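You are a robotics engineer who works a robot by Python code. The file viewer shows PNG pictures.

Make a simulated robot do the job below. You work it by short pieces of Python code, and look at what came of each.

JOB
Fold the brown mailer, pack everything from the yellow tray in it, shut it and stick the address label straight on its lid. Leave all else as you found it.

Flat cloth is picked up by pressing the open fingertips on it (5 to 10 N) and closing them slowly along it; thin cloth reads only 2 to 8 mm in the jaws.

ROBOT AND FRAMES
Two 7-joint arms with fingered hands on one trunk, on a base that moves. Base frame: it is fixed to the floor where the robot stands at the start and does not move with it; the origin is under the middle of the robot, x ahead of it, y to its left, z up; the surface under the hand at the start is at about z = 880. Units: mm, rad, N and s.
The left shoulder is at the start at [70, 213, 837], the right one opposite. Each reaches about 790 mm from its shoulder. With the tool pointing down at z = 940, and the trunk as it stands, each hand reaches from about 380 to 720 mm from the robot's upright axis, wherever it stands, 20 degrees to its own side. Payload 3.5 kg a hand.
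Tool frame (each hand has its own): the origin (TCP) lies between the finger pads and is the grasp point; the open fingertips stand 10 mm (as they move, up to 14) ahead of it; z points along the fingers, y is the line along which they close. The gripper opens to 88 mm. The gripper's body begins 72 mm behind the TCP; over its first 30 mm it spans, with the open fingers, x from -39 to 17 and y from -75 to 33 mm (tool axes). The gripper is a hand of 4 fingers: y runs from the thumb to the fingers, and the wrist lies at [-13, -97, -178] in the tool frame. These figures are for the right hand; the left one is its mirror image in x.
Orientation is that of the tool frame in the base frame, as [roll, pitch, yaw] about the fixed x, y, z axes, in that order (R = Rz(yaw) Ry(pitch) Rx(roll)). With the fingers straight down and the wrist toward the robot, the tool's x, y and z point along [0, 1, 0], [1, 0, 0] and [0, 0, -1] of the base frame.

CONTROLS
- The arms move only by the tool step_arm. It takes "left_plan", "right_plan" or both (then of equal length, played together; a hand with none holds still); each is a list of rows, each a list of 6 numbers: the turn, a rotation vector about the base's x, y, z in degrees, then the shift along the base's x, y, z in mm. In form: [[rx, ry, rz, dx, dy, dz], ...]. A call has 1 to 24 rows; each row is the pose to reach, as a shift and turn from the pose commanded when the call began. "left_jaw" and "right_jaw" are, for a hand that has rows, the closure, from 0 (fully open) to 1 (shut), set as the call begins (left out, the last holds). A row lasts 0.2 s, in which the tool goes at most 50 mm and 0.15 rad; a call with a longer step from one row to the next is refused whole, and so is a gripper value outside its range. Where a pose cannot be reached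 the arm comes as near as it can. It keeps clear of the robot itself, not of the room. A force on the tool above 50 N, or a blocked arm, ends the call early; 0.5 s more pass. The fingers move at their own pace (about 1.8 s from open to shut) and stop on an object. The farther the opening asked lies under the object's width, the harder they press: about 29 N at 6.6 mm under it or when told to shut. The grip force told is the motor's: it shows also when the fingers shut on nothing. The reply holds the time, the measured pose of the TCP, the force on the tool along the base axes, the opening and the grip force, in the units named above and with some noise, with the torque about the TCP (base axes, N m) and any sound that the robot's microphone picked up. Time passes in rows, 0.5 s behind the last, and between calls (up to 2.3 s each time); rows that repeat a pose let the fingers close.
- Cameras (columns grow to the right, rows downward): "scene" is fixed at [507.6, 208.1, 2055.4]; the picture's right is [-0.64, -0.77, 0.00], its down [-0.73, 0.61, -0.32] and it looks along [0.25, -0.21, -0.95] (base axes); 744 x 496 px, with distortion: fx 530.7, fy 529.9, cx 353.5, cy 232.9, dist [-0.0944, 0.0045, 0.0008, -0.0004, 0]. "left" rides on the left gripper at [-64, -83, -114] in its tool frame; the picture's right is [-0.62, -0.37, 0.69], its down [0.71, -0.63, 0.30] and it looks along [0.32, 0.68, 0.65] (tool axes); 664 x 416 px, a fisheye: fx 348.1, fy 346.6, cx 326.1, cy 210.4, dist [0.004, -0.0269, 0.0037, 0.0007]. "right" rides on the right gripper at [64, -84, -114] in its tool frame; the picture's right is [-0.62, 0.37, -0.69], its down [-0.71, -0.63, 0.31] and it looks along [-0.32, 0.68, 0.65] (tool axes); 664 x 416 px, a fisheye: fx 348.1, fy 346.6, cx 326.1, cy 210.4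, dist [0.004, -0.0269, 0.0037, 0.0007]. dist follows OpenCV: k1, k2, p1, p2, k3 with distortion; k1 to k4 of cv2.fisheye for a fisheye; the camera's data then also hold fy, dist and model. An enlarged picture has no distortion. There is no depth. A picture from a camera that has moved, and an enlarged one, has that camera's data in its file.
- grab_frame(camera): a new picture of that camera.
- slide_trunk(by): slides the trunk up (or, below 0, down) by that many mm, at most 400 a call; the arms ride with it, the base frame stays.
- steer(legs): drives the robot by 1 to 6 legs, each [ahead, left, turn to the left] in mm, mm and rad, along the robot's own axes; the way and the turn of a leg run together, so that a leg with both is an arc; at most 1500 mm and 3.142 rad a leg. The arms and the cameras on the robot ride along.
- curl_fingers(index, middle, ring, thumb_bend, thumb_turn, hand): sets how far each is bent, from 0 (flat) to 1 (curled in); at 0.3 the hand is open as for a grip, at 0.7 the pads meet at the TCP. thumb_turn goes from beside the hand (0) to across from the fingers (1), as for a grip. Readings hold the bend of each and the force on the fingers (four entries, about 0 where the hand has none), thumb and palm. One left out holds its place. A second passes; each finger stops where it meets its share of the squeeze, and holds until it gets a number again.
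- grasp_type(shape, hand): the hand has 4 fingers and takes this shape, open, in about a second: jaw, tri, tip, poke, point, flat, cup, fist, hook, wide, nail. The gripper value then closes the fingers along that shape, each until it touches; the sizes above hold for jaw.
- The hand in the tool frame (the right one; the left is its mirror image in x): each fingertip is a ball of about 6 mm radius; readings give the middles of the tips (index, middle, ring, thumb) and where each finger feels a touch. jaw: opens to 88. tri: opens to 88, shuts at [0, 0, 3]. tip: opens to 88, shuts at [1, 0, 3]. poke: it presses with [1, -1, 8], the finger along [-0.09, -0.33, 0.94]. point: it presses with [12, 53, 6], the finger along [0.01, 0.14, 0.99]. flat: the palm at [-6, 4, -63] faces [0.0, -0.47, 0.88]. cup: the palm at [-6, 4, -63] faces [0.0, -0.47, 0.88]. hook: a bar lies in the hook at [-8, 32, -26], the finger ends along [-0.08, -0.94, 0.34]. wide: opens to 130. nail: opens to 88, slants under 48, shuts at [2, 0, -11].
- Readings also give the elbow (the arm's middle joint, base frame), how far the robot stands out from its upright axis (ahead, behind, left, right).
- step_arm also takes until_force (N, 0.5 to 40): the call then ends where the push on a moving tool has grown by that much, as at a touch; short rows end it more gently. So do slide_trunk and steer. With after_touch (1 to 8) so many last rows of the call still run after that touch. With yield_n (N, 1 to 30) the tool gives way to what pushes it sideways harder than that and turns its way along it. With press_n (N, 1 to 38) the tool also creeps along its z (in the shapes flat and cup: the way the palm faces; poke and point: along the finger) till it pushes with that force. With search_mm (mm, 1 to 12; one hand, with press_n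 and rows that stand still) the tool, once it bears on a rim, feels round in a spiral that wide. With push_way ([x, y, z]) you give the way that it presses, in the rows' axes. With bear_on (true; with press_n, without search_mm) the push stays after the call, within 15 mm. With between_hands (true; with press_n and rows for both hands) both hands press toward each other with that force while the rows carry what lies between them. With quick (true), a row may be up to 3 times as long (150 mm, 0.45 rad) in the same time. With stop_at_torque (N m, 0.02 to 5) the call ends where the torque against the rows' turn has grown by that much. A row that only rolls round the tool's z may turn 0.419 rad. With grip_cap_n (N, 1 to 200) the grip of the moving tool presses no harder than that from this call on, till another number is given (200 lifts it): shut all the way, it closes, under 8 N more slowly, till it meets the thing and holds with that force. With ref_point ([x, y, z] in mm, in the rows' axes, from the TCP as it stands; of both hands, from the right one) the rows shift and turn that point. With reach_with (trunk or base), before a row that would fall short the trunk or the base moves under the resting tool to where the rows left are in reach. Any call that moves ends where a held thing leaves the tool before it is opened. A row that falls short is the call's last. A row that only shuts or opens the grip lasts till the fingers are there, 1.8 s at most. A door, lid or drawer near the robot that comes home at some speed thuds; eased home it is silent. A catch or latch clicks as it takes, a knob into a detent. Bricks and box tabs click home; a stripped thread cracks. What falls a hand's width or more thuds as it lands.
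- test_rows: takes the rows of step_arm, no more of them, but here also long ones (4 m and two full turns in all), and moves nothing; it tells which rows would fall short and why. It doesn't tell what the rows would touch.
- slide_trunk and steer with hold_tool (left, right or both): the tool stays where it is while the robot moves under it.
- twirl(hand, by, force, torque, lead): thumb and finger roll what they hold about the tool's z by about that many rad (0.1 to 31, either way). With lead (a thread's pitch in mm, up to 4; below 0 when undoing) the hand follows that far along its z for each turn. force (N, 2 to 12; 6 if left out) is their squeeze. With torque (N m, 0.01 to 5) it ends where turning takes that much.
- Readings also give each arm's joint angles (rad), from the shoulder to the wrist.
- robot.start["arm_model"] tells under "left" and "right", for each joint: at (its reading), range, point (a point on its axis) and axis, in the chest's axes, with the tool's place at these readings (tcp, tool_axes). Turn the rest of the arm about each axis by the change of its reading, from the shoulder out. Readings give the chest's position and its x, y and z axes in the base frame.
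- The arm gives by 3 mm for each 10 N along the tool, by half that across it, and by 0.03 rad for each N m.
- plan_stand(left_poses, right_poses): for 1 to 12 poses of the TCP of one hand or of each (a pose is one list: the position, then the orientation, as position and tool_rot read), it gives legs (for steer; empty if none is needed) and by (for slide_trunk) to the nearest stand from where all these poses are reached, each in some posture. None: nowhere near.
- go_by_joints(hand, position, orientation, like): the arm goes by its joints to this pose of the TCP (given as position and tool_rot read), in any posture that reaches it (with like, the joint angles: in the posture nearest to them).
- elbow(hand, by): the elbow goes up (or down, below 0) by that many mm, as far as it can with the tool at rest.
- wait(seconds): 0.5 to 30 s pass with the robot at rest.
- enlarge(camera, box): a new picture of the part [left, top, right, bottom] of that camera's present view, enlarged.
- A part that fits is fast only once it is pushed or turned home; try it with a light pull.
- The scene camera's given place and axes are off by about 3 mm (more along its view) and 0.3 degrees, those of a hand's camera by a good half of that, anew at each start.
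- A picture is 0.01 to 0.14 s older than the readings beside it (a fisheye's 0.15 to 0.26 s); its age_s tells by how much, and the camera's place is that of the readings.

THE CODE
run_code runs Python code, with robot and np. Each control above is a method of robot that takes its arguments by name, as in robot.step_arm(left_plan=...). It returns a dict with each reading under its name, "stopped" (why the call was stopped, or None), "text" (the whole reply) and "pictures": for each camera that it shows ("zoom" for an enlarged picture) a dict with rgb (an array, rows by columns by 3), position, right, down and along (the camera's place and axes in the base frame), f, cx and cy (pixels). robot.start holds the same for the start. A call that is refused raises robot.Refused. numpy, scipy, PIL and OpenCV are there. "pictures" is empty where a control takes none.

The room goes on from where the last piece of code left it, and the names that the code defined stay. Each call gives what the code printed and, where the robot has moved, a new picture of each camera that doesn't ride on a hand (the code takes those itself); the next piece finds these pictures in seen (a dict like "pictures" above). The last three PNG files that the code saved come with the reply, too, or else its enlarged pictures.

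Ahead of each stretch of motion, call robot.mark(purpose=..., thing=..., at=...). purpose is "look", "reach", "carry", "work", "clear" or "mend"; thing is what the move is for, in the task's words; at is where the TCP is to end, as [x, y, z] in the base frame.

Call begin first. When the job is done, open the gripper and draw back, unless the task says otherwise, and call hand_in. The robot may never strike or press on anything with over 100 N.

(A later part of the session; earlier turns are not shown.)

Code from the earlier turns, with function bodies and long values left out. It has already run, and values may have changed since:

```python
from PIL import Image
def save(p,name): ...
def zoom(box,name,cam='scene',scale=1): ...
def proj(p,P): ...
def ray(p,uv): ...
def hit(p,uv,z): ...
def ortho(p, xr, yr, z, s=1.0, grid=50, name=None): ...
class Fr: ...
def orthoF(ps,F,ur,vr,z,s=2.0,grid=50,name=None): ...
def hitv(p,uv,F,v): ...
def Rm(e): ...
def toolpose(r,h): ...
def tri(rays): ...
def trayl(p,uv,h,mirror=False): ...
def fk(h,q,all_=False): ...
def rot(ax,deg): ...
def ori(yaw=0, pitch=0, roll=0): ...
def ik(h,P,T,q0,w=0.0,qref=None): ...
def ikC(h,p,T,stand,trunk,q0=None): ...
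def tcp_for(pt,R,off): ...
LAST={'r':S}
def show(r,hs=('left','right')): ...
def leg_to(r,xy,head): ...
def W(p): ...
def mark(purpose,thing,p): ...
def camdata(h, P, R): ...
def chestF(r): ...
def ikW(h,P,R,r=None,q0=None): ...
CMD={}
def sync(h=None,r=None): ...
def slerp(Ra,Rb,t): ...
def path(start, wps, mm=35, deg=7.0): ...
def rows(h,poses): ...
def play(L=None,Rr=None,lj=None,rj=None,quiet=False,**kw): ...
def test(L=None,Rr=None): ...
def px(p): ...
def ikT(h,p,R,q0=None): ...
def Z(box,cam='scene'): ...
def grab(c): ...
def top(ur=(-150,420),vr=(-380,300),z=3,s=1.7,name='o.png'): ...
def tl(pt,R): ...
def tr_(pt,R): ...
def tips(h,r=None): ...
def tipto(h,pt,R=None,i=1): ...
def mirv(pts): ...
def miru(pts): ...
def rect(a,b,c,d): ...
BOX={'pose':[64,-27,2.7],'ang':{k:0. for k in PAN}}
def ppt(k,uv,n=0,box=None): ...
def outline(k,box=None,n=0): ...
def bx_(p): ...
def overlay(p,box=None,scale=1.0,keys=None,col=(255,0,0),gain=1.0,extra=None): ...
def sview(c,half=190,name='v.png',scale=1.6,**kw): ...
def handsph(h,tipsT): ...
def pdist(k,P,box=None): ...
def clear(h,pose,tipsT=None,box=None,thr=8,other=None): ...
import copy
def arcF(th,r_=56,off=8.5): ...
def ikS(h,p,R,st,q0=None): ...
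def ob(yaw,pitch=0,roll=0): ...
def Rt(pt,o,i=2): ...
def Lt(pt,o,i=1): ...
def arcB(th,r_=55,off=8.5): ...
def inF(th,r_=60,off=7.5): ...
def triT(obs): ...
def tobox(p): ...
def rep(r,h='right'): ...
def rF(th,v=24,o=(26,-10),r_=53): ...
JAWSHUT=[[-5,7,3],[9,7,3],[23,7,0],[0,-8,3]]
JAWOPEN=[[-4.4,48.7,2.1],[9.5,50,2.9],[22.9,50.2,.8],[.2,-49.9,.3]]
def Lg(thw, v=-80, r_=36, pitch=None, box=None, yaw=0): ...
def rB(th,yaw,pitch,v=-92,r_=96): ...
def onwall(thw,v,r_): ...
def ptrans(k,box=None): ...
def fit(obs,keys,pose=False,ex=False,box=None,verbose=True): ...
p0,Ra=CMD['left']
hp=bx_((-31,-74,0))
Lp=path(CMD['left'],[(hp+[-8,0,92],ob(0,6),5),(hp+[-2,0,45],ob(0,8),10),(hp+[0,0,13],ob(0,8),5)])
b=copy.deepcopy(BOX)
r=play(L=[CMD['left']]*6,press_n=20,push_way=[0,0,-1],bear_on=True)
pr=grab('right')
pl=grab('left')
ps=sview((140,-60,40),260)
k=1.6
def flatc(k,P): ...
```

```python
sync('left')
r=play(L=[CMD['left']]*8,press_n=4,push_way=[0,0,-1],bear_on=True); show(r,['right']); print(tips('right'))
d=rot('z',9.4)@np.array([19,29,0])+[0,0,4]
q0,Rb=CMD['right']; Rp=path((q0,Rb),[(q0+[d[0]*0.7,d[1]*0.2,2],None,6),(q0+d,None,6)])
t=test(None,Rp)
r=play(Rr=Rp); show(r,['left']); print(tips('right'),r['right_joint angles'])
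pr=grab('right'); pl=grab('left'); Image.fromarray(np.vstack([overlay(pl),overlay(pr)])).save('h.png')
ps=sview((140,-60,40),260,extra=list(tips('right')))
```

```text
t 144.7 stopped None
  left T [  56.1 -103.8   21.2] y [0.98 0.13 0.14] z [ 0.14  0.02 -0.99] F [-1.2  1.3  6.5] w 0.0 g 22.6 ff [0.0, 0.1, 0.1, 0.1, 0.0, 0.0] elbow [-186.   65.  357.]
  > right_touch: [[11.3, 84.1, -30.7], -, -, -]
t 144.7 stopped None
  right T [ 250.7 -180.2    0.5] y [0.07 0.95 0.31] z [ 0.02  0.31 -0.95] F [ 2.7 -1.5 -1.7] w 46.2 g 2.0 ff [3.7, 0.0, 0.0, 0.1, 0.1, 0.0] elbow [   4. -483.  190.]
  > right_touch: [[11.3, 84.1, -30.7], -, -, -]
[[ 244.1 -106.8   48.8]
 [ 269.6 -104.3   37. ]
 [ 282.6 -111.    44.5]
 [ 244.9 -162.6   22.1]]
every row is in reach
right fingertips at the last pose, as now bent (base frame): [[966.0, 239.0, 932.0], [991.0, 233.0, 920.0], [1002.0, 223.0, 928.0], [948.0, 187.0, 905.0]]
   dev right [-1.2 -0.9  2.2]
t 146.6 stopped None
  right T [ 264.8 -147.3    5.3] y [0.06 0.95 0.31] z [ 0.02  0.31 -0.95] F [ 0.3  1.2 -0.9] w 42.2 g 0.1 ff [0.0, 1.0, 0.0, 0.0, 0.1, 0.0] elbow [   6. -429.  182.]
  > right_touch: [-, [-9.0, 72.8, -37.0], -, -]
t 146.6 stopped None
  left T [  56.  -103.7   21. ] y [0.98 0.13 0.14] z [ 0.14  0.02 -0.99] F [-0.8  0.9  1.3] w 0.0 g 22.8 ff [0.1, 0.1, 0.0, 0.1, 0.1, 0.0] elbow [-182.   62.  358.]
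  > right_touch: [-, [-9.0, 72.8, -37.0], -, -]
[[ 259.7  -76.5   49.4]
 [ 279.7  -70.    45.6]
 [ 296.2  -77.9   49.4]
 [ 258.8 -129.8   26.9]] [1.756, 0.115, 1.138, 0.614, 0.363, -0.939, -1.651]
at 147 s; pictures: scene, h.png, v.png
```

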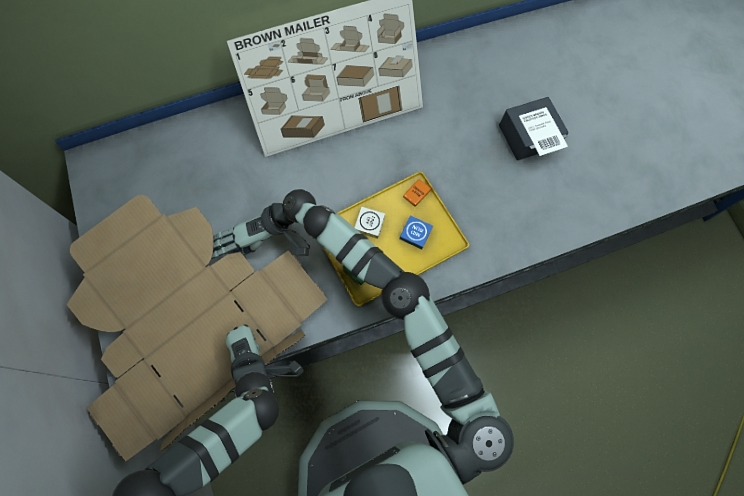

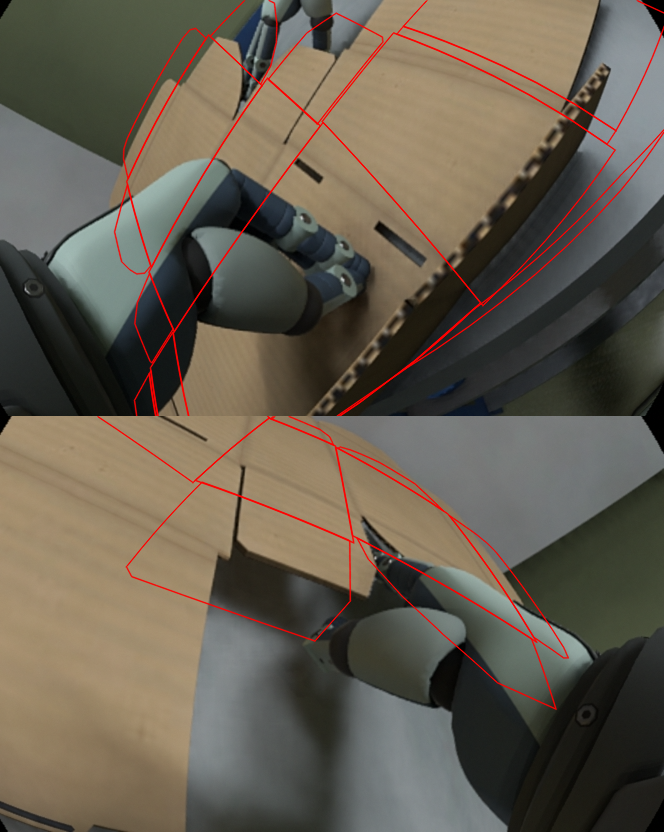

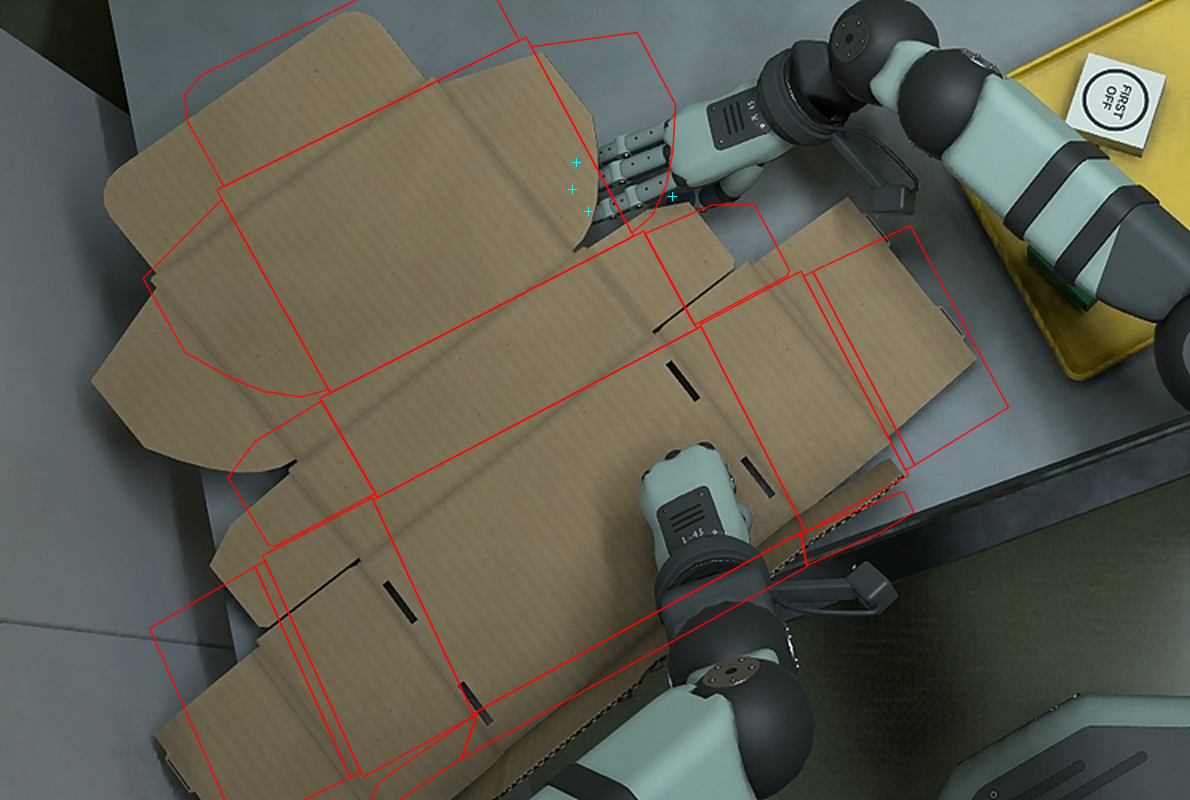

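```python
k=1.6; BOX['pose']=[62,-8,20]
fit([(ps,'iR',(-70.5,-274.5),np.array((976,360))/k),(ps,'iR',(70.5,-274.5),np.array((849,197))/k),(ps,'iL',(70.5,274.5),np.array((156,736))/k),(ps,'base',(76.5,116),np.array((360,561))/k),(ps,'base',(76.5,-116),np.array((654,332))/k),(ps,'lid',(300.5,-108),np.array((434,77))/k),(ps,'lid',(300.5,108),np.array((150,283))/k),(ps,'dL',(271,173),np.array((91,382))/k),
 (ps,'eFR',(-133.5,-188),np.array((903,475))/k),(pl,'base',(76.5,-116),(286,143)),(pl,'B',(151.5,-110),(236,119)),(pl,'eFR',(-133.5,-188),(607,66)),(pr,'oR',(78,-194.5),(230,560-416)),(pr,'base',(76.5,-116),(242,467-416)),(pr,'eBR',(133.5,-188),(368,597-416))],['F','B','lid'],pose=True,ex=True)
print([flatc('lid',t) for t in tips('right')],[flatc('base',t) for t in tips('left')])
print(outline('base').round(0),outline('dL').round(0),outline('iL').round(0))
```

```text
{'F': 73.4, 'B': 7.1, 'lid': -0.9} [ 59.  -10.   20.2] dz,pitch,roll(right up) [12.4 10.7  1.7] res mm [ 0.4 -3.3 -1.2 -2.1 -0.7 -1.3  1.2  0.2 -0.1  1.2 -1.3 -0.3  0.3 -1.2  0.4  0.1  0.8  0.1 -1.3  1.3 -1.5 -0.2 -0.7  0.2 -2.7 -0.7 -3.8 -2.3 -1.8  0.7]
[array([ 168.6, -131.8,  -11. ]), array([ 187.6, -132.4,  -20.8]), array([ 200.9, -145.5,  -21.2]), array([ 143.5, -180.9,  -28.4])] [array([-32.2, -93.2,   7.8]), array([-31.5, -82.1,   9. ]), array([-26.8, -64.7,  10.3]), array([-34.1, -86.6,  10.4])]
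[[  29. -147.    3.]
 [ 170.  -95.   32.]
 [  89.  127.   25.]
 [ -52.   75.   -4.]] [[162. 143.  48.]
 [160. 161.  49.]
 [166. 182.  53.]
 [178. 201.  57.]
 [196. 225.  65.]
 [245. 243.  81.]
 [287. 190.  89.]] [[-78. 154.  -6.]
 [ 59. 205.  22.]
 [ 31. 272.  19.]
 [-99. 224.  -7.]]
at 147 s; pictures: none, as the robot has not moved
```

```python
BF=copy.deepcopy(BOX); BF['ex']=None; BF['pose']=[60,-9.6,20.2]; BF['ang']['lid']=0
cur=copy.deepcopy(BOX); BOX.update(copy.deepcopy(BF))
Lhold=(bx_((-20,-42,12.5)),ob(-6,12))
print(ikT('left',*Lhold)[:2],ikT('left',*Lhold)[2][3])
def lead(pose,lo=10):
    c,rad,nm=handsph('right',LAST['r']['right_fingertips']); P=c@pose[1].T+pose[0]
    for th in range(165,lo,-1):
        b=copy.deepcopy(BF); b['ang']['B']=th
        d=np.minimum.reduce([pdist(k,P,b) for k in ('lid','dR','B','eBR')])-rad
        if d.min()<0: i=d.argmin(); R,t=ptrans('lid',b); return th,nm[i],((P[i]-t)@R).round(0)
def rB(th,yaw,pitch,v,r_):
    u,z=arcB(th,r_,8.5); return Rt((u,v,z),(yaw,pitch),0)
ARC=[(34,66,18,-130,101),(42,68,16,-124,104),(52,70,12,-118,106),(63,73,8,-113,108),(75,76,3,-110,108),(87,79,-2,-108,108),(99,80,-6,-108,108),(111,80,-9,-108,108),(122,80,-10,-108,108),(132,80,-10,-108,108)]
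for a in ARC:
    pose=rB(*a); q,e,pts=ikT('right',*pose); b=copy.deepcopy(BF); b['ang']['B']=a[0]
    print(a,round(e,1),q[3].round(2),lead(pose),{k:v for k,v in clear('right',pose,box=b,other=('left',Lhold,JAWSHUT)).items() if 'other' in k or 'table' in k or 'eB' in k},{k:v for k,v in clear('left',Lhold,tipsT=JAWSHUT,box=b,thr=8).items() if 'base' not in k and 'table' not in k})
```

```text
(array([2.5 , 0.41, 0.89, 2.33, 1.09, 0.36, 0.29]), np.float64(0.00045271661889062227)) [-189.01   78.78  347.96]
(34, 66, 18, -130, 101) 0.0 0.55 (41, 'idx', array([ 176., -152.,   -6.])) {'eBR:thumb': 5} {}
(42, 68, 16, -124, 104) 0.0 0.48 (52, 'idx', array([ 182., -160.,   -5.])) {'eBR:thumb': 4} {}
(52, 70, 12, -118, 106) 0.0 0.45 (64, 'idx', array([ 190., -163.,   -7.])) {} {}
(63, 73, 8, -113, 108) 0.0 0.43 (75, 'idx', array([ 201., -166.,   -9.])) {} {}
(75, 76, 3, -110, 108) 0.0 0.47 (86, 'palm', array([ 218., -177.,  -13.])) {} {}
(87, 79, -2, -108, 108) 0.0 0.55 (93, 'palm', array([ 227., -172.,  -13.])) {} {}
(99, 80, -6, -108, 108) 0.0 0.71 (101, 'palm', array([ 233., -169.,  -14.])) {} {}
(111, 80, -9, -108, 108) 0.0 0.89 (111, 'thumb', array([ 191., -165.,   -3.])) {} {}
(122, 80, -10, -108, 108) 0.0 1.04 (122, 'thumb', array([ 193., -165.,   -5.])) {} {}
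(132, 80, -10, -108, 108) 0.0 1.18 (131, 'idx', array([ 185., -108.,   -7.])) {} {'lid:palm': 5, 'lid:mid': 8, 'lid:ring': 6}
at 147 s; pictures: none, as the robot has not moved
```

```python
sync('left'); p0,Ra=CMD['left']
Lp=path((p0,Ra),[(p0+[0,2,12],None,6),(Lhold[0]+[0,0,17],Lhold[1],12),(Lhold[0]+[0,0,1],Lhold[1],3)])
mark('mend','floor of the mailer',Lhold[0])
r=play(L=Lp); show(r,['right'])
r=play(L=[CMD['left']]*5,press_n=26,push_way=[0,0,-1],bear_on=True); show(r,['right']); print(tips('left'),tips('right'))
BOX['ang'].update(B=36,lid=-2)
pr=grab('right'); pl=grab('left'); Image.fromarray(np.vstack([overlay(pl),overlay(pr)])).save('h.png')
ps=sview((140,-30,40),260,extra=list(tips('right')))
```

```text
dev left [1.2 1.  4.8]
t 149.7 stopped None
  left T [ 56.9 -54.9  18.3] y [0.95 0.24 0.21] z [ 0.21  0.05 -0.98] F [ 1.1  3.2 12.2] w 0.0 g 22.3 ff [0.0, 0.1, 0.1, 0.0, 0.0, 0.1] elbow [-197.   78.  352.]
  > right_touch: [-, [-5.9, 79.5, -37.5], -, -]
t 149.7 stopped None
  right T [ 264.4 -147.7    4.8] y [0.06 0.95 0.3 ] z [ 0.02  0.3  -0.95] F [-0.4 -1.4 -3.6] w 42.3 g 1.1 ff [0.1, 2.9, 0.0, 0.0, 0.1, 0.0] elbow [   9. -426.  180.]
  > right_touch: [-, [-5.9, 79.5, -37.5], -, -]
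t 151.3 stopped None
  left T [ 56.1 -54.7  11.5] y [0.95 0.24 0.22] z [ 0.21  0.06 -0.98] F [-1.5  5.4 24.2] w 0.0 g 22.0 ff [0.0, 0.1, 0.0, 0.1, 0.0, 0.0] elbow [-190.   78.  354.]
  > right_touch: [[9.7, 80.8, -19.3], [-6.4, 78.2, -30.2], -, -]
t 151.3 stopped None
  right T [ 263.2 -148.6    4.8] y [0.06 0.95 0.3 ] z [ 0.02  0.3  -0.95] F [-0.3 -2.6 -4.7] w 38.3 g 2.7 ff [3.7, 1.3, 0.1, 0.1, 0.2, 0.1] elbow [   8. -430.  181.]
  > right_touch: [[9.7, 80.8, -19.3], [-6.4, 78.2, -30.2], -, -]
[[ 60.9 -58.4   8.2]
 [ 55.7 -48.2   9.4]
 [ 51.7 -31.6  11.7]
 [ 55.5 -55.1  11.9]] [[ 257.   -80.2   43.3]
 [ 277.2  -69.2   46.8]
 [ 294.6  -79.1   48.6]
 [ 257.1 -131.    26.3]]
at 152 s; pictures: scene, h.png, v.png
```

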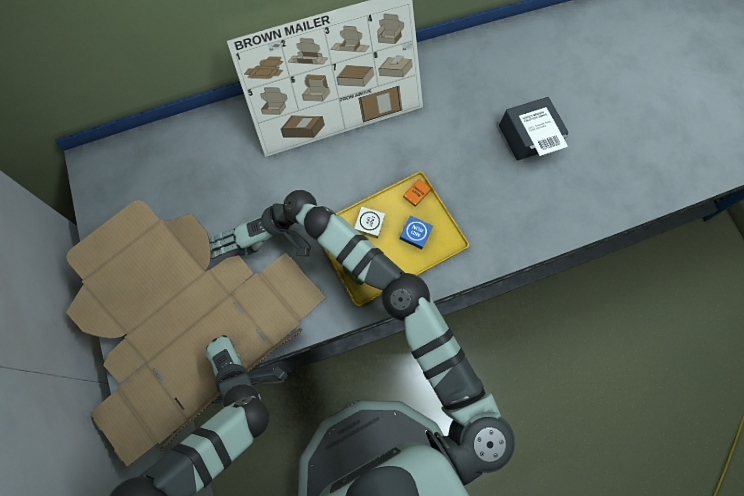

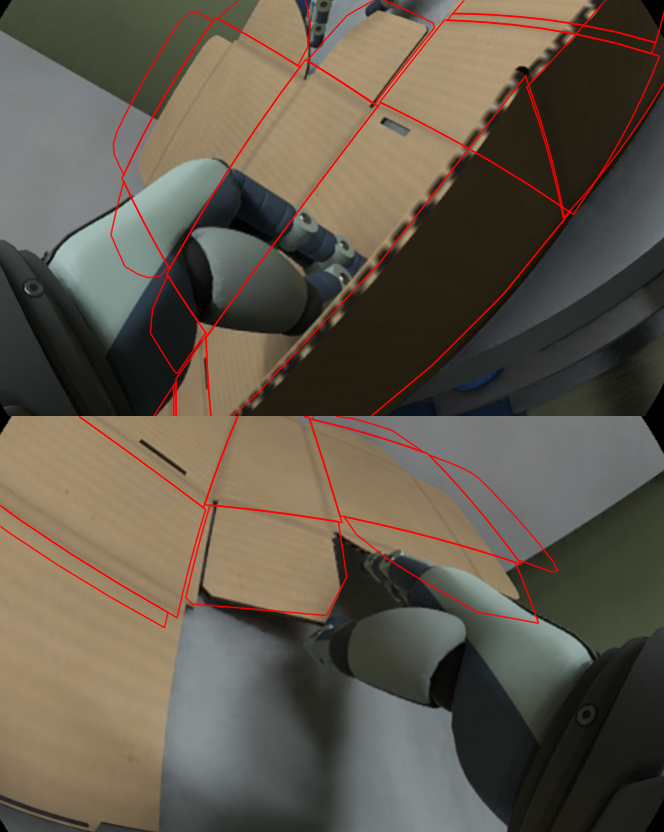

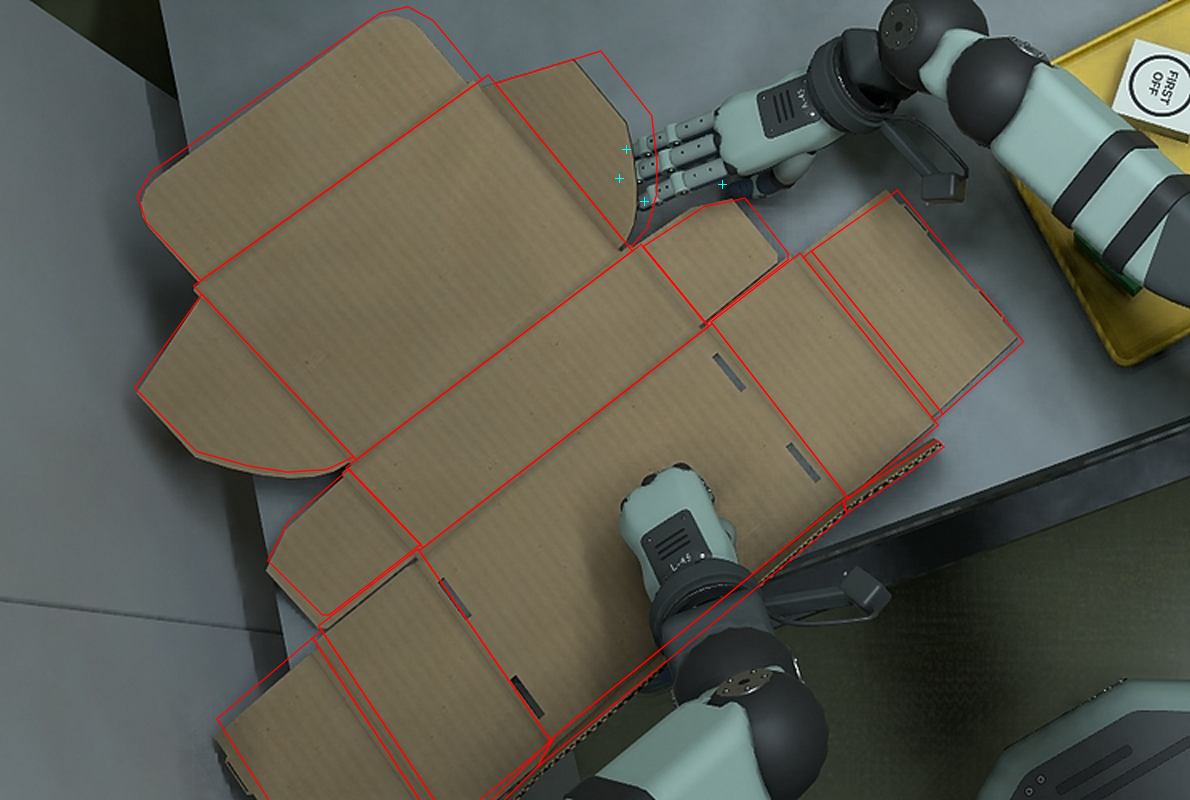

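```python
k=1.6; BOX['ang'].update(B=26,dR=30)
fit([(ps,'iR',(-70.5,-274.5),np.array((1016,340))/k),(ps,'iR',(70.5,-274.5),np.array((889,190))/k),(ps,'iL',(70.5,274.5),np.array((217,731))/k),(ps,'base',(76.5,116),np.array((418,559))/k),(ps,'base',(76.5,-116),np.array((701,327))/k),(ps,'lid',(300.5,-108),np.array((481,80))/k),(ps,'dL',(271,173),np.array((135,391))/k),(ps,'dR',(271,-173),np.array((573,60))/k),(ps,'dR',(217,-173),np.array((629,122))/k),
 (pl,'base',(76.5,-116),(372,106)),(pl,'B',(151.5,-110),(305,80)),(pr,'base',(76.5,-116),(215,502-416)),(pr,'eBR',(133.5,-188),(327,622-416)),(pr,'B',(151.5,-110),(333,534-416))],['B','lid','dR'],pose=True)
print([flatc('lid',t) for t in tips('right')])
FT0=[[10.0,82.0,-20.6],[-9.3,88.4,-15.5],[-26.8,82.7,-20.2],[8.3,24.0,-16.0]]
def Rn(pt,o,i=0): R=ob(*o); return (tcp_for(bx_(pt),R,FT0[i]),R)
def rB(th,yaw,pitch,v,r_):
    u,z=arcB(th,r_,8.5); return Rn((u,v,z),(yaw,pitch))
print(tobox(CMD['right'][0]+CMD['right'][1]@np.array(FT0[0])))
for pose in [Rn((169,-132,34),(67,11)),Rn((171,-113,31),(68,9)),rB(35,68,14,-110,98),rB(50,70,12,-108,99),rB(65,73,8,-106,100)]:
    q,e,pts=ikT('right',*pose); print(round(e,1),q,clear('right',pose,tipsT=FT0,thr=5))
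```

```text
{'B': 25.7, 'lid': -0.6, 'dR': 28.4} [57.9 -6.8 21.4] dz,pitch,roll(right up) [0 0 0] res mm [ 0.2 -1.8 -1.3 -0.9 -1.3  0.6  0.2 -1.8  0.3  0.8 -3.8 -1.2  0.9 -0.5  1.1 -0.6 -0.7  1.2  0.4  2.9  0.3 -1.6 -4.3 -0.  -2.8  0.7 -0.9 -1.9]
[array([ 168.6, -141. ,    2.2]), array([ 190.7, -138.1,   -4.3]), array([ 202.9, -153.7,   -8. ]), array([ 144.6, -188.3,   -5.3])]
[ 164.46 -136.97   48.  ]
4.0 [ 1.66 -0.1   0.81  0.2   0.   -1.21 -1.31] {}
8.6 [ 1.67 -0.14  0.78  0.2  -0.   -1.2  -1.28] {'eBR:thumb': -1, 'dR:idx': 3}
0.0 [ 1.7  -0.1   0.92  0.26  0.13 -1.18 -1.43] {'eBR:thumb': -5, 'lid:idx': 0, 'lid:mid': -3, 'dR:idx': -3, 'dR:mid': -3}
0.0 [ 1.8  -0.06  0.96  0.4   0.29 -1.17 -1.54] {'dR:ring': -1}
0.0 [ 1.89 -0.05  0.92  0.47  0.35 -1.21 -1.56] {}
at 152 s; pictures: none, as the robot has not moved
```

```python
BF=copy.deepcopy(BOX); BF['ang'].update(dR=15,lid=3)
def lead(pose,lo=10):
    c,rad,nm=handsph('right',FT0); P=c@pose[1].T+pose[0]
    for th in range(165,lo,-1):
        b=copy.deepcopy(BF); b['ang']['B']=th
        D=np.array([pdist(k,P,b) for k in ('lid','dR','B','eBR')]); d=D.min(0)-rad
        if d.min()<0: i=d.argmin(); R,t=ptrans('lid',b); return th,nm[i],int(D[:,i].argmin()),((P[i]-t)@R).round(0)
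ARC=[(31,58,14,-135,120),(29,52,11,-133,142),(40,56,10,-132,146),(52,63,8,-132,148),(64,70,5,-132,148),(76,76,1,-132,148),(88,80,-3,-132,148),(100,82,-7,-132,148),(112,82,-10,-132,148),(123,82,-10,-132,148),(133,82,-10,-132,148),(141,82,-10,-132,148)]
Lh_=CMD['left']
for a in ARC:
    pose=rB(*a); q,e,pts=ikT('right',*pose); ld=lead(pose); b=copy.deepcopy(BF); b['ang']['B']=ld[0]
    print(a,round(e,1),q[3].round(2),ld,{k:v for k,v in clear('right',pose,tipsT=FT0,box=b,other=('left',Lh_,JAWSHUT)).items() if 'other' in k or 'table' in k or 'eB' in k},{k:v for k,v in clear('left',Lh_,tipsT=JAWSHUT,box=b,thr=8).items() if 'base' not in k and 'table' not in k})
```

```text
(31, 58, 14, -135, 120) 0.0 0.52 (32, 'idx', 1, array([ 189., -163.,    7.])) {} {}
(29, 52, 11, -133, 142) 0.0 0.37 (33, 'idx', 1, array([ 204., -172.,   11.])) {} {}
(40, 56, 10, -132, 146) 0.0 0.25 (45, 'idx', 1, array([ 217., -173.,    8.])) {} {}
(52, 63, 8, -132, 148) 6.3 0.2 (55, 'idx', 1, array([ 230., -175.,    9.])) {} {}
(64, 70, 5, -132, 148) 10.5 0.2 (64, 'idx', 1, array([ 240., -176.,   11.])) {} {}
(76, 76, 1, -132, 148) 10.6 0.2 (74, 'idx', 1, array([ 249., -176.,    9.])) {} {}
(88, 80, -3, -132, 148) 3.6 0.2 (83, 'idx', 1, array([ 237., -145.,    4.])) {} {}
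(100, 82, -7, -132, 148) 0.0 0.56 (95, 'idx', 1, array([ 225., -132.,    1.])) {} {}
(112, 82, -10, -132, 148) 0.0 0.86 (107, 'idx', 1, array([ 225., -132.,    1.])) {} {}
(123, 82, -10, -132, 148) 0.0 1.09 (118, 'idx', 1, array([ 225., -132.,    1.])) {} {}
(133, 82, -10, -132, 148) 0.0 1.26 (128, 'idx', 1, array([ 225., -132.,    1.])) {} {}
(141, 82, -10, -132, 148) 0.0 1.38 (136, 'idx', 1, array([ 225., -132.,    1.])) {} {'B:mid': 5, 'B:ring': 6, 'lid:idx': 0, 'lid:ring_': -10, 'lid:palm': -6, 'lid:wrist': -1, 'lid:mid': -2, 'lid:ring': -3, 'tuck:ring_': 5, 'tuck:wrist': -18}
at 152 s; pictures: none, as the robot has not moved
```

```python
ARC=[(30,58,14,-134,120),(29,52,11,-130,140),(40,53,10,-129,142),(52,56,8,-129,142),(64,60,5,-130,142),(76,66,1,-131,142),(88,73,-3,-132,144),(100,80,-7,-132,146),(112,82,-10,-132,148),(123,82,-10,-132,148),(131,82,-10,-132,148),(137,82,-10,-132,148)]
print([round(ikT('right',*rB(*a))[1],1) for a in ARC])
Rp=path(CMD['right'],[(*rB(*a),10) for a in ARC[:2]]+[(*rB(*a),15) for a in ARC[2:5]])
mark('work','back wall of the mailer',rB(*ARC[-1])[0])
r=play(Rr=Rp); rep(r); rep(r,'left')
BOX['ang'].update(B=62,lid=2,dR=15)
pr=grab('right'); pl=grab('left'); Image.fromarray(np.vstack([overlay(pl),overlay(pr)])).save('h.png')
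ps=sview((120,-30,60),260,extra=list(tips('right')))
```

```text
[np.float64(0.0), np.float64(0.0), np.float64(0.0), np.float64(0.0), np.float64(0.0), np.float64(0.0), np.float64(0.0), np.float64(0.0), np.float64(0.0), np.float64(0.0), np.float64(0.0), np.float64(0.0)]
   dev right [-1.6 -1.1  1.7]
t 155.3 stopped None
  right T [ 238.  -156.    99.4] y [0.15 0.99 0.08] z [ 0.01  0.08 -1.  ] F [-0.6 -0.2  0.3] w 40.9 g 0.0 ff [0.0, 0.0, 0.1, 0.1, 0.0, 0.0] elbow [ -19. -401.  256.]
   F box [-0.6  0.   0.3] [0.0, 0.0, 0.1, 0.1, 0.0, 0.0] [array([ 145., -132.,  124.]), array([ 165., -133.,  122.]), array([ 176., -149.,  126.])]
   F box [ 0.8  3.7 27. ] [0.0, 0.0, 0.0, 0.1, 0.0, 0.1] [array([-16., -49.,   8.]), array([-17., -38.,   9.]), array([-15., -21.,  11.])]
at 155 s; pictures: scene, h.png, v.png
```

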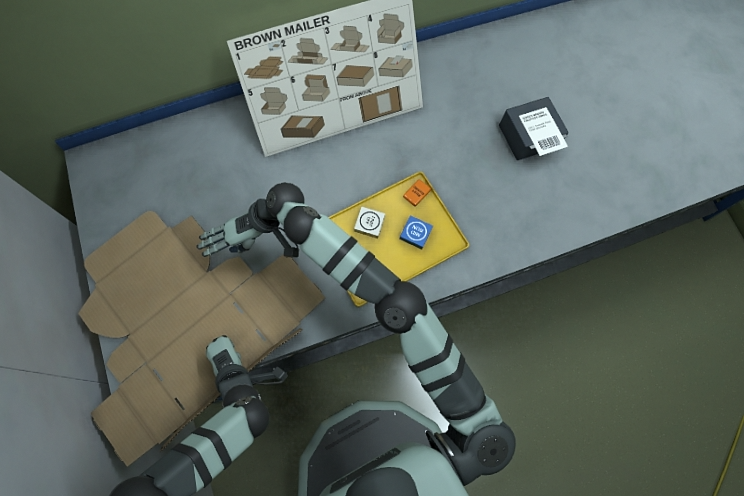

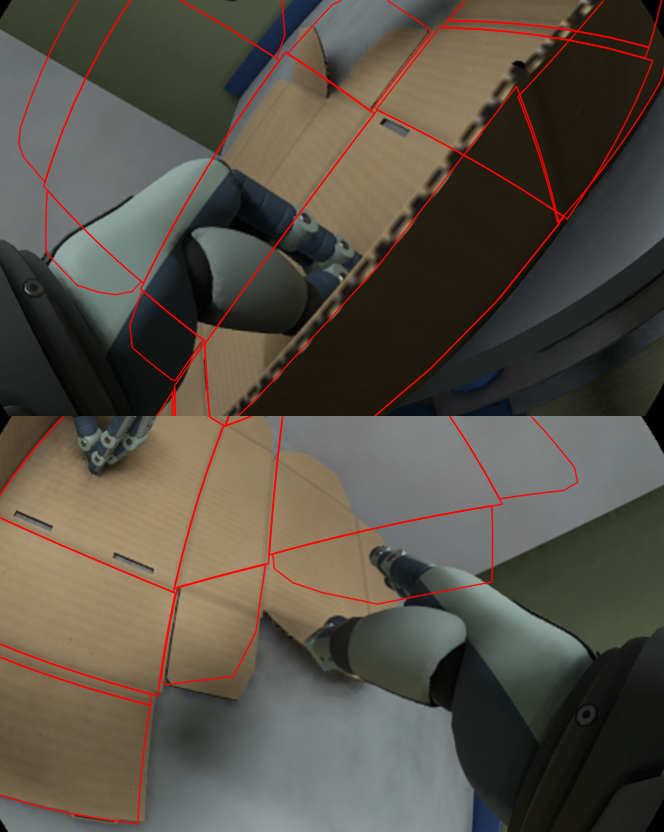

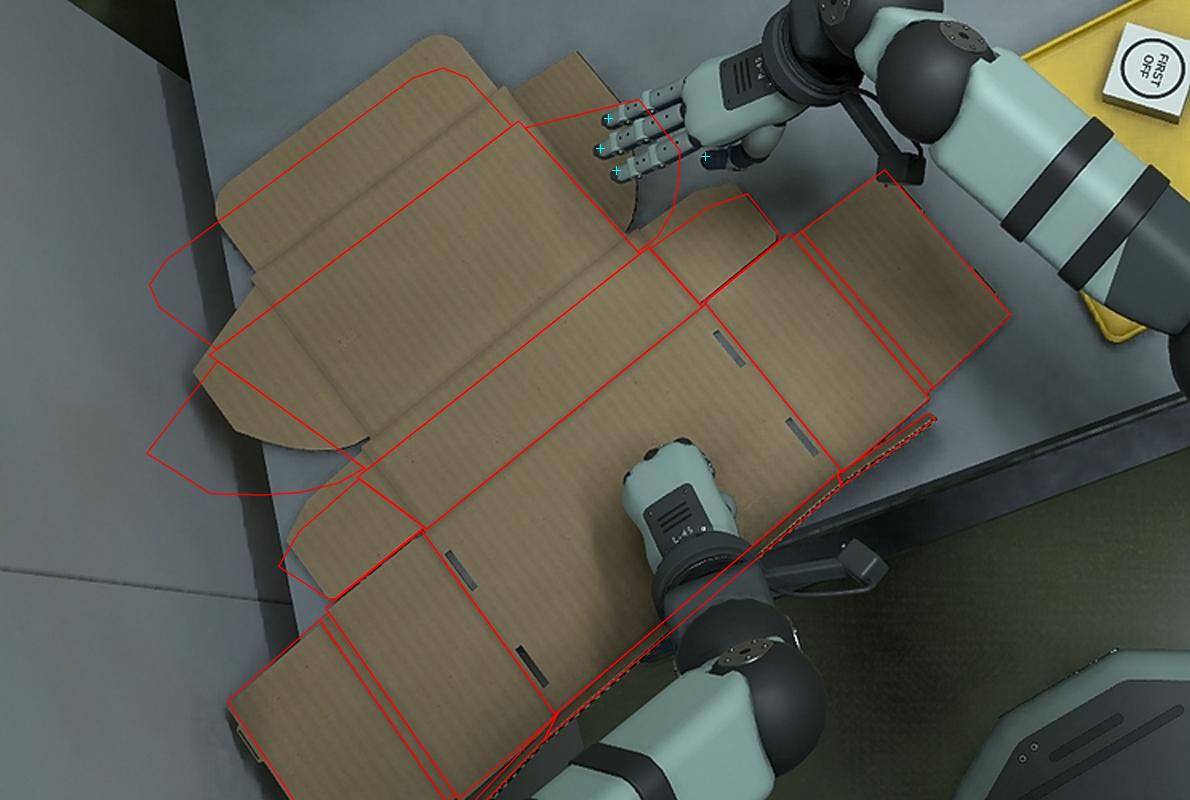

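```python
k=1.6; BOX['ang'].update(B=12,dR=40,lid=0)
fit([(ps,'iR',(-70.5,-274.5),np.array((1010,315))/k),(ps,'iL',(70.5,274.5),np.array((228,705))/k),(ps,'base',(76.5,116),np.array((424,531))/k),(ps,'base',(76.5,-116),np.array((702,303))/k),(ps,'lid',(300.5,-108),np.array((506,86))/k),(ps,'lid',(300.5,108),np.array((251,275))/k),(ps,'dL',(271,173),np.array((193,372))/k),(ps,'dR',(271,-173),np.array((578,51))/k),
 (pl,'base',(76.5,-116),(372,108)),(pl,'B',(151.5,-110),(326,97)),(pl,'dR',(271,-173),(315,27)),(pr,'base',(76.5,-116),(177,588-416)),(pr,'eBR',(133.5,-188),(237,699-416)),(pr,'B',(151.5,-110),(263,612-416))],['B','lid','dR'],pose=True)
print(outline('lid').round(0))
BOX['ang']['F']=73.5
def gp(pose,v,r_=38,thw=73.5):
    a=np.radians(thw); return rot('z',pose[2])@np.array([-76.5-r_*np.cos(a),v,1.5+r_*np.sin(a)])+[pose[0],pose[1],0]
for pose,dy,pi in [(BOX['pose'],0,8),(BOX['pose'],0,0),((70,-25,5),0,4),((80,-38,-10),0,4),((80,-38,-10),-3,0),((85,-38,-6),-3,0)]:
    for v in (-70,):
        p=gp(pose,v); q,e,pts=ikT('right',p,ori(pose[2]+dy,pi)); print(pose,p.round(),round(e,1),q,pts[3].round(),pts[4].round())
```

```text
{'B': 6.2, 'lid': -7.3, 'dR': 21.4} [57.5 -6.6 21.8] dz,pitch,roll(right up) [0 0 0] res mm [-0.7 -1.5 -0.5 -1.   0.8 -0.1 -0.8  2.  -1.  -0.5  0.2  2.   0.3 -1.6  6.2 -0.8  0.9  3.5  0.6 -0.6 -2.8  5.9 -2.   0.1  0.2  1.3 -0.  -0.8]
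[[238. -51.  10.]
 [376.   4.   7.]
 [296. 205.   7.]
 [158. 150.  10.]]
[57.503279801866434, -6.621680877361381, 21.78828859554971] [   2. -104.   38.] 0.0 [ 2.46 -0.13  1.29  1.95  1.12  0.07  0.34] [-112. -371.  358.] [-150. -176.  255.]
[57.503279801866434, -6.621680877361381, 21.78828859554971] [   2. -104.   38.] 0.0 [ 2.42 -0.11  1.3   1.85  1.11 -0.08  0.22] [-101. -377.  351.] [-127. -171.  270.]
(70, -25, 5) [ -11. -102.   38.] 0.0 [ 2.5  -0.28  1.32  1.8   1.26 -0.16  0.56] [-135. -332.  355.] [-172. -135.  256.]
(80, -38, -10) [-18. -92.  38.] 13.3 [ 2.45 -0.36  1.37  1.66  1.43 -0.24  0.69] [-136. -311.  340.] [-179. -107.  258.]
(80, -38, -10) [-18. -92.  38.] 11.7 [ 2.44 -0.36  1.36  1.6   1.43 -0.31  0.68] [-134. -310.  338.] [-168. -102.  264.]
(85, -38, -6) [ -9. -98.  38.] 1.7 [ 2.43 -0.36  1.34  1.59  1.43 -0.28  0.61] [-131. -310.  336.] [-162. -101.  262.]
at 155 s; pictures: none, as the robot has not moved
```

```python
sync('left'); p0,Ra=CMD['left']
Lp=path((p0,Ra),[(p0+[0,0,30],None,15),(p0+[10,15,90],ori(10,0),25),((70,35,135),ori(0,-5),28)])
Rp=[CMD['right']]*2+path(CMD['right'],[((110,-165,135),ori(50,2),30),(onwall(76,-88,116),ob(0,4),26)])
for i,pp in enumerate(Rp): print(clear('right',pp,thr=10,other=('left',Lp[min(i,len(Lp)-1)])),end=' ')
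t=test(Lp,Rp)
mark('mend','brown mailer',onwall(73.5,-88,38))
if 'every row' in t['text']:
    r=play(L=Lp,Rr=Rp)
    r=robot.grasp_type(shape='jaw',hand='right'); LAST['r']=r; print(r['right_fingertips'])
    sync()
    pr=grab('right'); pl=grab('left'); Image.fromarray(np.vstack([overlay(pl),overlay(pr)])).save('h.png')
```

```text
{} {} {} {} {} {} {} {} {} {} {} {} every row is in reach
left fingertips at the last pose, as now bent (base frame): [[828.0, 401.0, 998.0], [830.0, 412.0, 1000.0], [838.0, 427.0, 1002.0], [828.0, 406.0, 1002.0]]
right fingertips at the last pose, as now bent (base frame): [[777.0, 293.0, 1019.0], [786.0, 274.0, 1017.0], [780.0, 256.0, 1020.0], [721.0, 289.0, 1011.0]]
   dev left [ -1.8   0.5 -11.1]
   dev right [-2.8  0.8  2. ]
t 158.8 stopped None
  left T [ 68.2  35.5 123.9] y [ 0.99 -0.   -0.1 ] z [-0.1   0.   -0.99] F [-0.3  0.6 -0.6] w 0.0 g 22.5 ff [0.0, 0.1, 0.1, 0.1, 0.1, 0.0] elbow [-257.  138.  346.]
  right T [  -9.7 -126.3  116.1] y [0.92 0.38 0.07] z [ 0.06  0.03 -1.  ] F [ 0.1 -0.1  0.1] w 42.7 g 0.1 ff [0.0, 0.1, 0.0, 0.1, 0.1, 0.0] elbow [-124. -419.  382.]
[[4.9, 42.8, 3.5], [-9.3, 43.1, 4.3], [-22.8, 43.3, 1.1], [4.4, -42.2, 4.6]]
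at 160 s; pictures: scene, h.png
```

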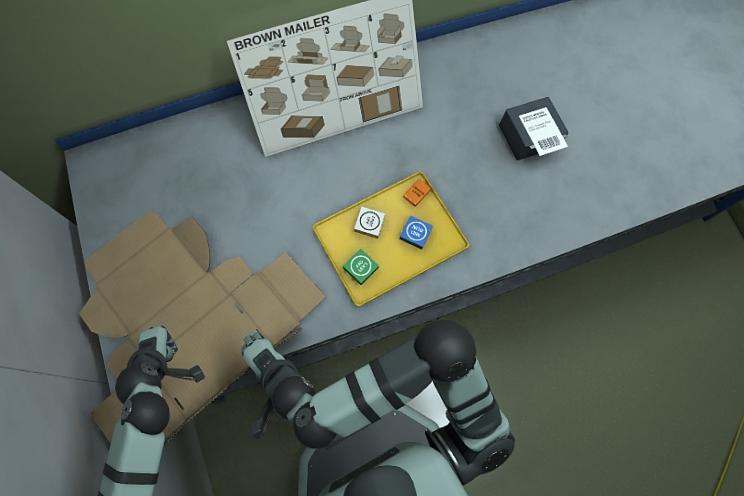

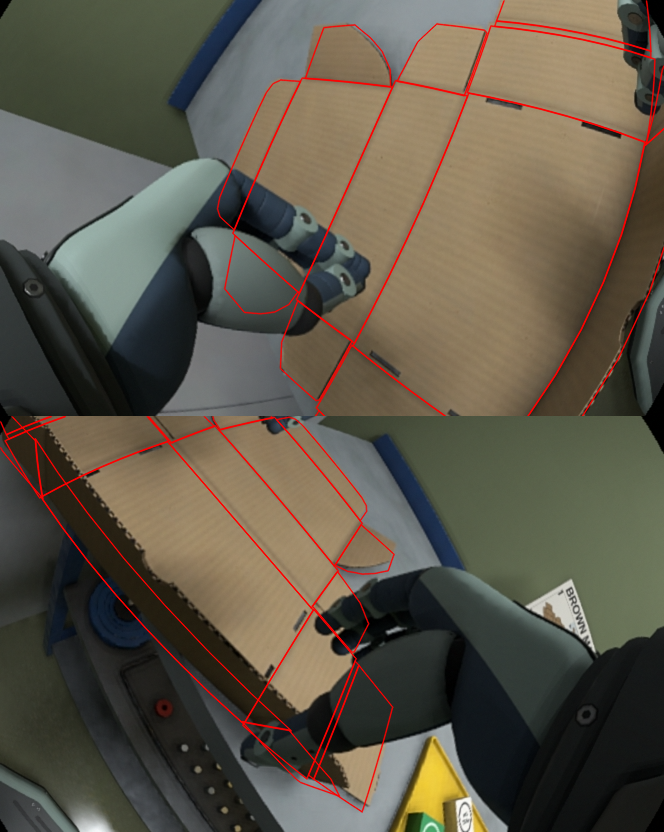

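```python
g=onwall(76,-88,38)
Rp=path(CMD['right'],[(onwall(76,-88,88),ob(0,7),12),(g,ob(0,7),14)])
r=play(Rr=Rp,rj=0.45,quiet=True)
r=play(Rr=[CMD['right']],rj=1.0,grip_cap_n=26); print(r['right_fingertips'])
tp=(80,-30,-5)
Rp=path(CMD['right'],[(gp(tp,-88,38,80)+[0,0,0.5],ori(-6,-2),4)],deg=3); t=test(None,Rp)
mark('carry','brown mailer',Rp[-1][0])
r=play(Rr=Rp)
BOX['pose']=list(tp); BOX['ang']['F']=80
ps=sview((120,-30,20),260)
```

```text
dev right [ 0.8 -2.3 -1.1]
   dev right [ 0.8 -2.2 -1. ]
t 166.4 stopped None
  right T [  11.4 -122.4   37.4] y [0.92 0.37 0.12] z [ 0.11  0.05 -0.99] F [0.  0.9 0.1] w 0.0 g 25.2 ff [14.1, 4.4, 3.9, 0.1, 21.9, 0.0] elbow [ -97. -392.  354.]
  > right_touch: [[6.1, -0.9, 5.0], [-9.7, -2.3, 2.7], [-23.4, -1.9, 2.8], [-0.6, -4.6, 2.3]]
[[5.8, 0.6, 2.7], [-10.3, 2.0, 2.6], [-23.0, 0.6, 0.8], [-0.2, -7.9, 2.4]]
right hand would fall short: row 9, 10 (row 9: the arm would meet the robot's body; short by 2.0 mm and 0.052 rad; the last pose is in reach with the trunk moved by -50.0 mm; with reach_with the robot looks for a place from which the rows are in reach)
right fingertips at the last pose, as now bent (base frame): [[707.0, 301.0, 915.0], [700.0, 285.0, 916.0], [694.0, 275.0, 917.0], [696.0, 299.0, 916.0]]
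   dev right [ 4.4 -2.9  0.5]
t 168.8 stopped None
  right T [  -6.1 -113.3   39.9] y [ 1.   -0.01 -0.  ] z [-0.    0.01 -1.  ] F [-0.4  0.4  0. ] w 0.0 g 25.6 ff [15.0, 6.8, 3.2, 0.0, 24.6, 0.0] elbow [-136. -341.  362.]
  > right_touch: [[5.3, -1.5, 2.9], [-11.3, -1.9, 2.5], [-23.0, -2.4, 1.4], [-0.2, -5.5, 1.4]]
  > right hand out of reach, approached as far as the arm can: row 9 (row 9: the arm would meet the robot's body; short by 2.0 mm and 0.052 rad)
at 169 s; pictures: scene, v.png
```

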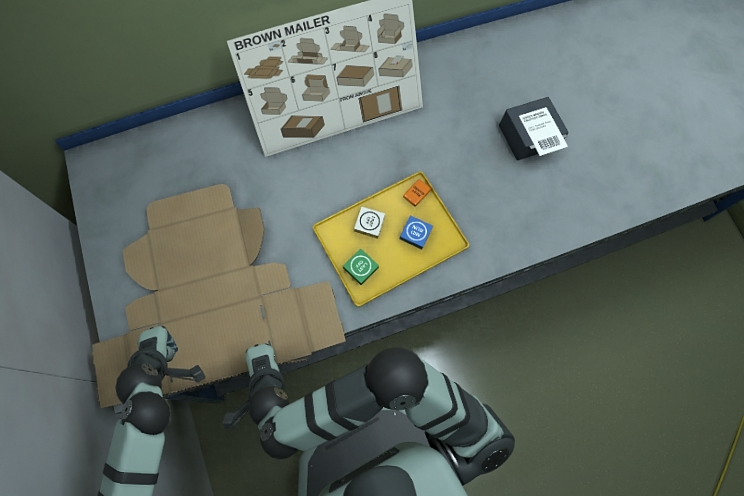

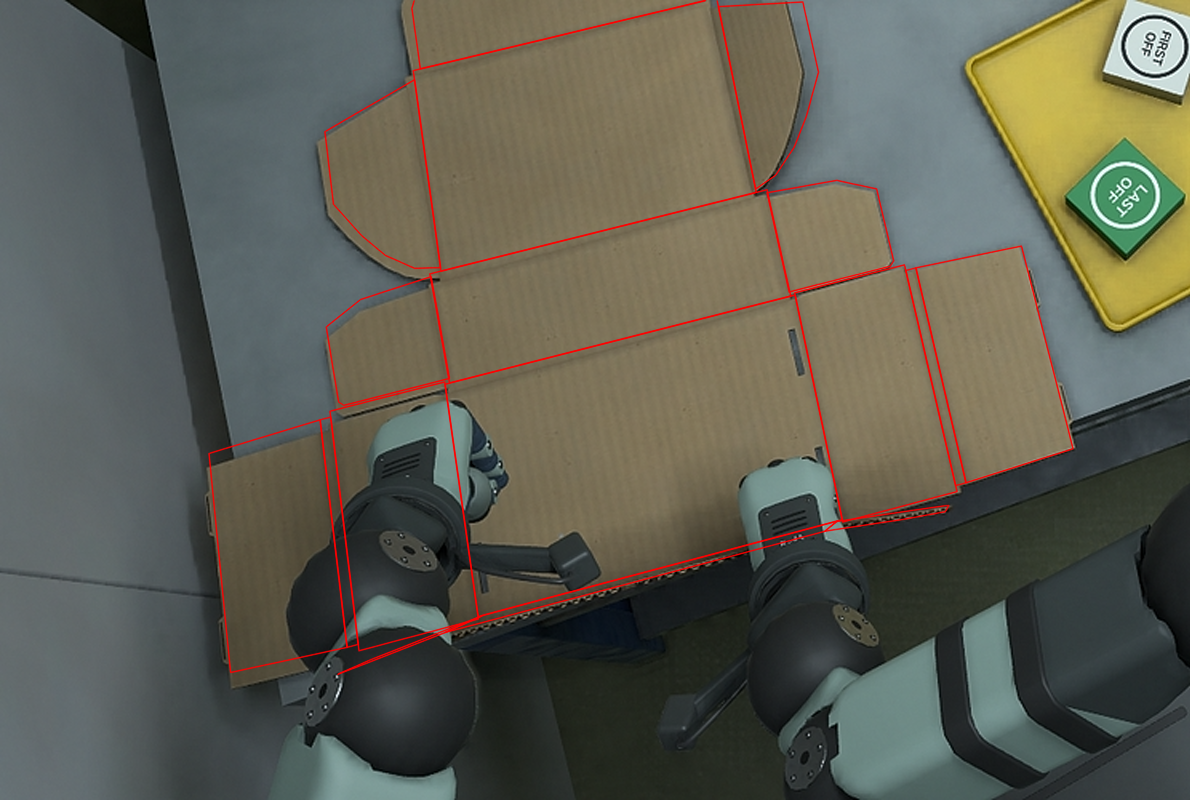

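```python
sync(); BOX['pose']=[77,-28.5,-4]; BOX['ang'].update(F=73.5,dR=33)
q0,Rb=CMD['right']
Rp=[(q0,Rb)]*3+path((q0,Rb),[(q0+[-3,-2,20],ori(2,0),7),(q0+[-3,-8,68],ori(6,0),18),((90,-215,115),ori(45,0),32),(*Rn((216,-205,62),(84,0)),32)],deg=8)
Lhold=(bx_((-17,-45,12.5)),ob(2,12))
Lp=[CMD['left']]*13+path(CMD['left'],[(Lhold[0]+[3,12,60],Lhold[1],25),(Lhold[0]+[0,0,4],Lhold[1],14)])
print(len(Lp),len(Rp))
for i,pp in enumerate(Rp): print({k:v for k,v in clear('right',pp,tipsT=np.array(JAWOPEN)*[-1,.75,1],thr=5,other=('left',Lp[min(i,len(Lp)-1)])).items()},end=' ')
t=test(Lp,Rp)
mark('reach','lid of the mailer',Rp[-1][0])
if 'every row' in t['text']:
    r=play(L=Lp,Rr=Rp,rj=0.3)
    r=play(L=[CMD['left']]*8,press_n=28,push_way=[0,0,-1],bear_on=True)
    r=robot.curl_fingers(index=0.0,middle=0.0,ring=0.0,thumb_bend=1.0,hand='right'); show(r); print(r['right_fingertips'])
    pr=grab('right'); pl=grab('left'); Image.fromarray(np.vstack([overlay(pl),overlay(pr)])).save('h.png')
    ps=sview((170,-60,20),220)
```

```text
23 22
{} {} {} {} {} {} {} {} {} {} {} {} {} {} {} {} {} {} {} {} {} {} every row is in reach
left fingertips at the last pose, as now bent (base frame): [[782.0, 304.0, 892.0], [783.0, 315.0, 893.0], [791.0, 330.0, 896.0], [780.0, 310.0, 894.0]]
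right fingertips at the last pose, as now bent (base frame): [[890.0, -5.0, 916.0], [904.0, -13.0, 916.0], [914.0, -20.0, 919.0], [890.0, -15.0, 917.0]]
   dev right [-0.3  0.4 -2.9]
t 176.2 stopped None
  left T [ 58.2 -72.7  17.6] y [ 0.98 -0.03  0.2 ] z [ 0.2  -0.01 -0.98] F [-0.1  0.6 -0.4] w 0.0 g 22.3 ff [0.0, 0.0, 0.0, 0.0, 0.0, 0.1] elbow [-208.  124.  332.]
  right T [ 273.5 -330.1   38.5] y [ 0.17  0.98 -0.  ] z [ 0.01 -0.   -1.  ] F [ 0.4 -0.5  0.2] w 61.8 g 0.1 ff [0.0, 0.0, 0.0, 0.0, 0.0, 0.0] elbow [ -15. -505.  256.]
t 178.0 stopped None
  left T [ 59.3 -73.2  11.4] y [ 0.97 -0.03  0.22] z [ 0.22 -0.01 -0.97] F [-5.3  3.9 28. ] w 0.0 g 21.5 ff [0.0, 0.0, 0.0, 0.0, 50.1, 0.1] elbow [-204.  124.  328.]
  > left_touch: [-, -, -, [-0.9, -1.0, 4.2]]
t 180.0 stopped None
  left T [ 59.3 -73.2  11.4] y [ 0.97 -0.03  0.22] z [ 0.22 -0.01 -0.97] F [-7.5  4.6 27.5] w 0.0 g 21.7 ff [0.0, 0.1, 0.1, 0.0, 49.8, 0.0] elbow [-204.  124.  328.]
  right T [ 274.6 -331.    38.5] y [ 0.18  0.98 -0.  ] z [ 0.01 -0.   -1.  ] F [ 0.  -0.6  0.2] w 36.8 g 0.0 ff [0.0, 0.1, 0.1, 0.0, 0.0, 0.0] elbow [ -12. -503.  250.]
  > left_touch: [-, -, -, [-0.8, -1.1, 3.7]]
[[9.6, 80.6, -20.6], [-8.8, 88.2, -14.9], [-28.3, 81.1, -19.9], [7.9, 29.0, -27.4]]
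at 180 s; pictures: scene, h.png, v.png
```

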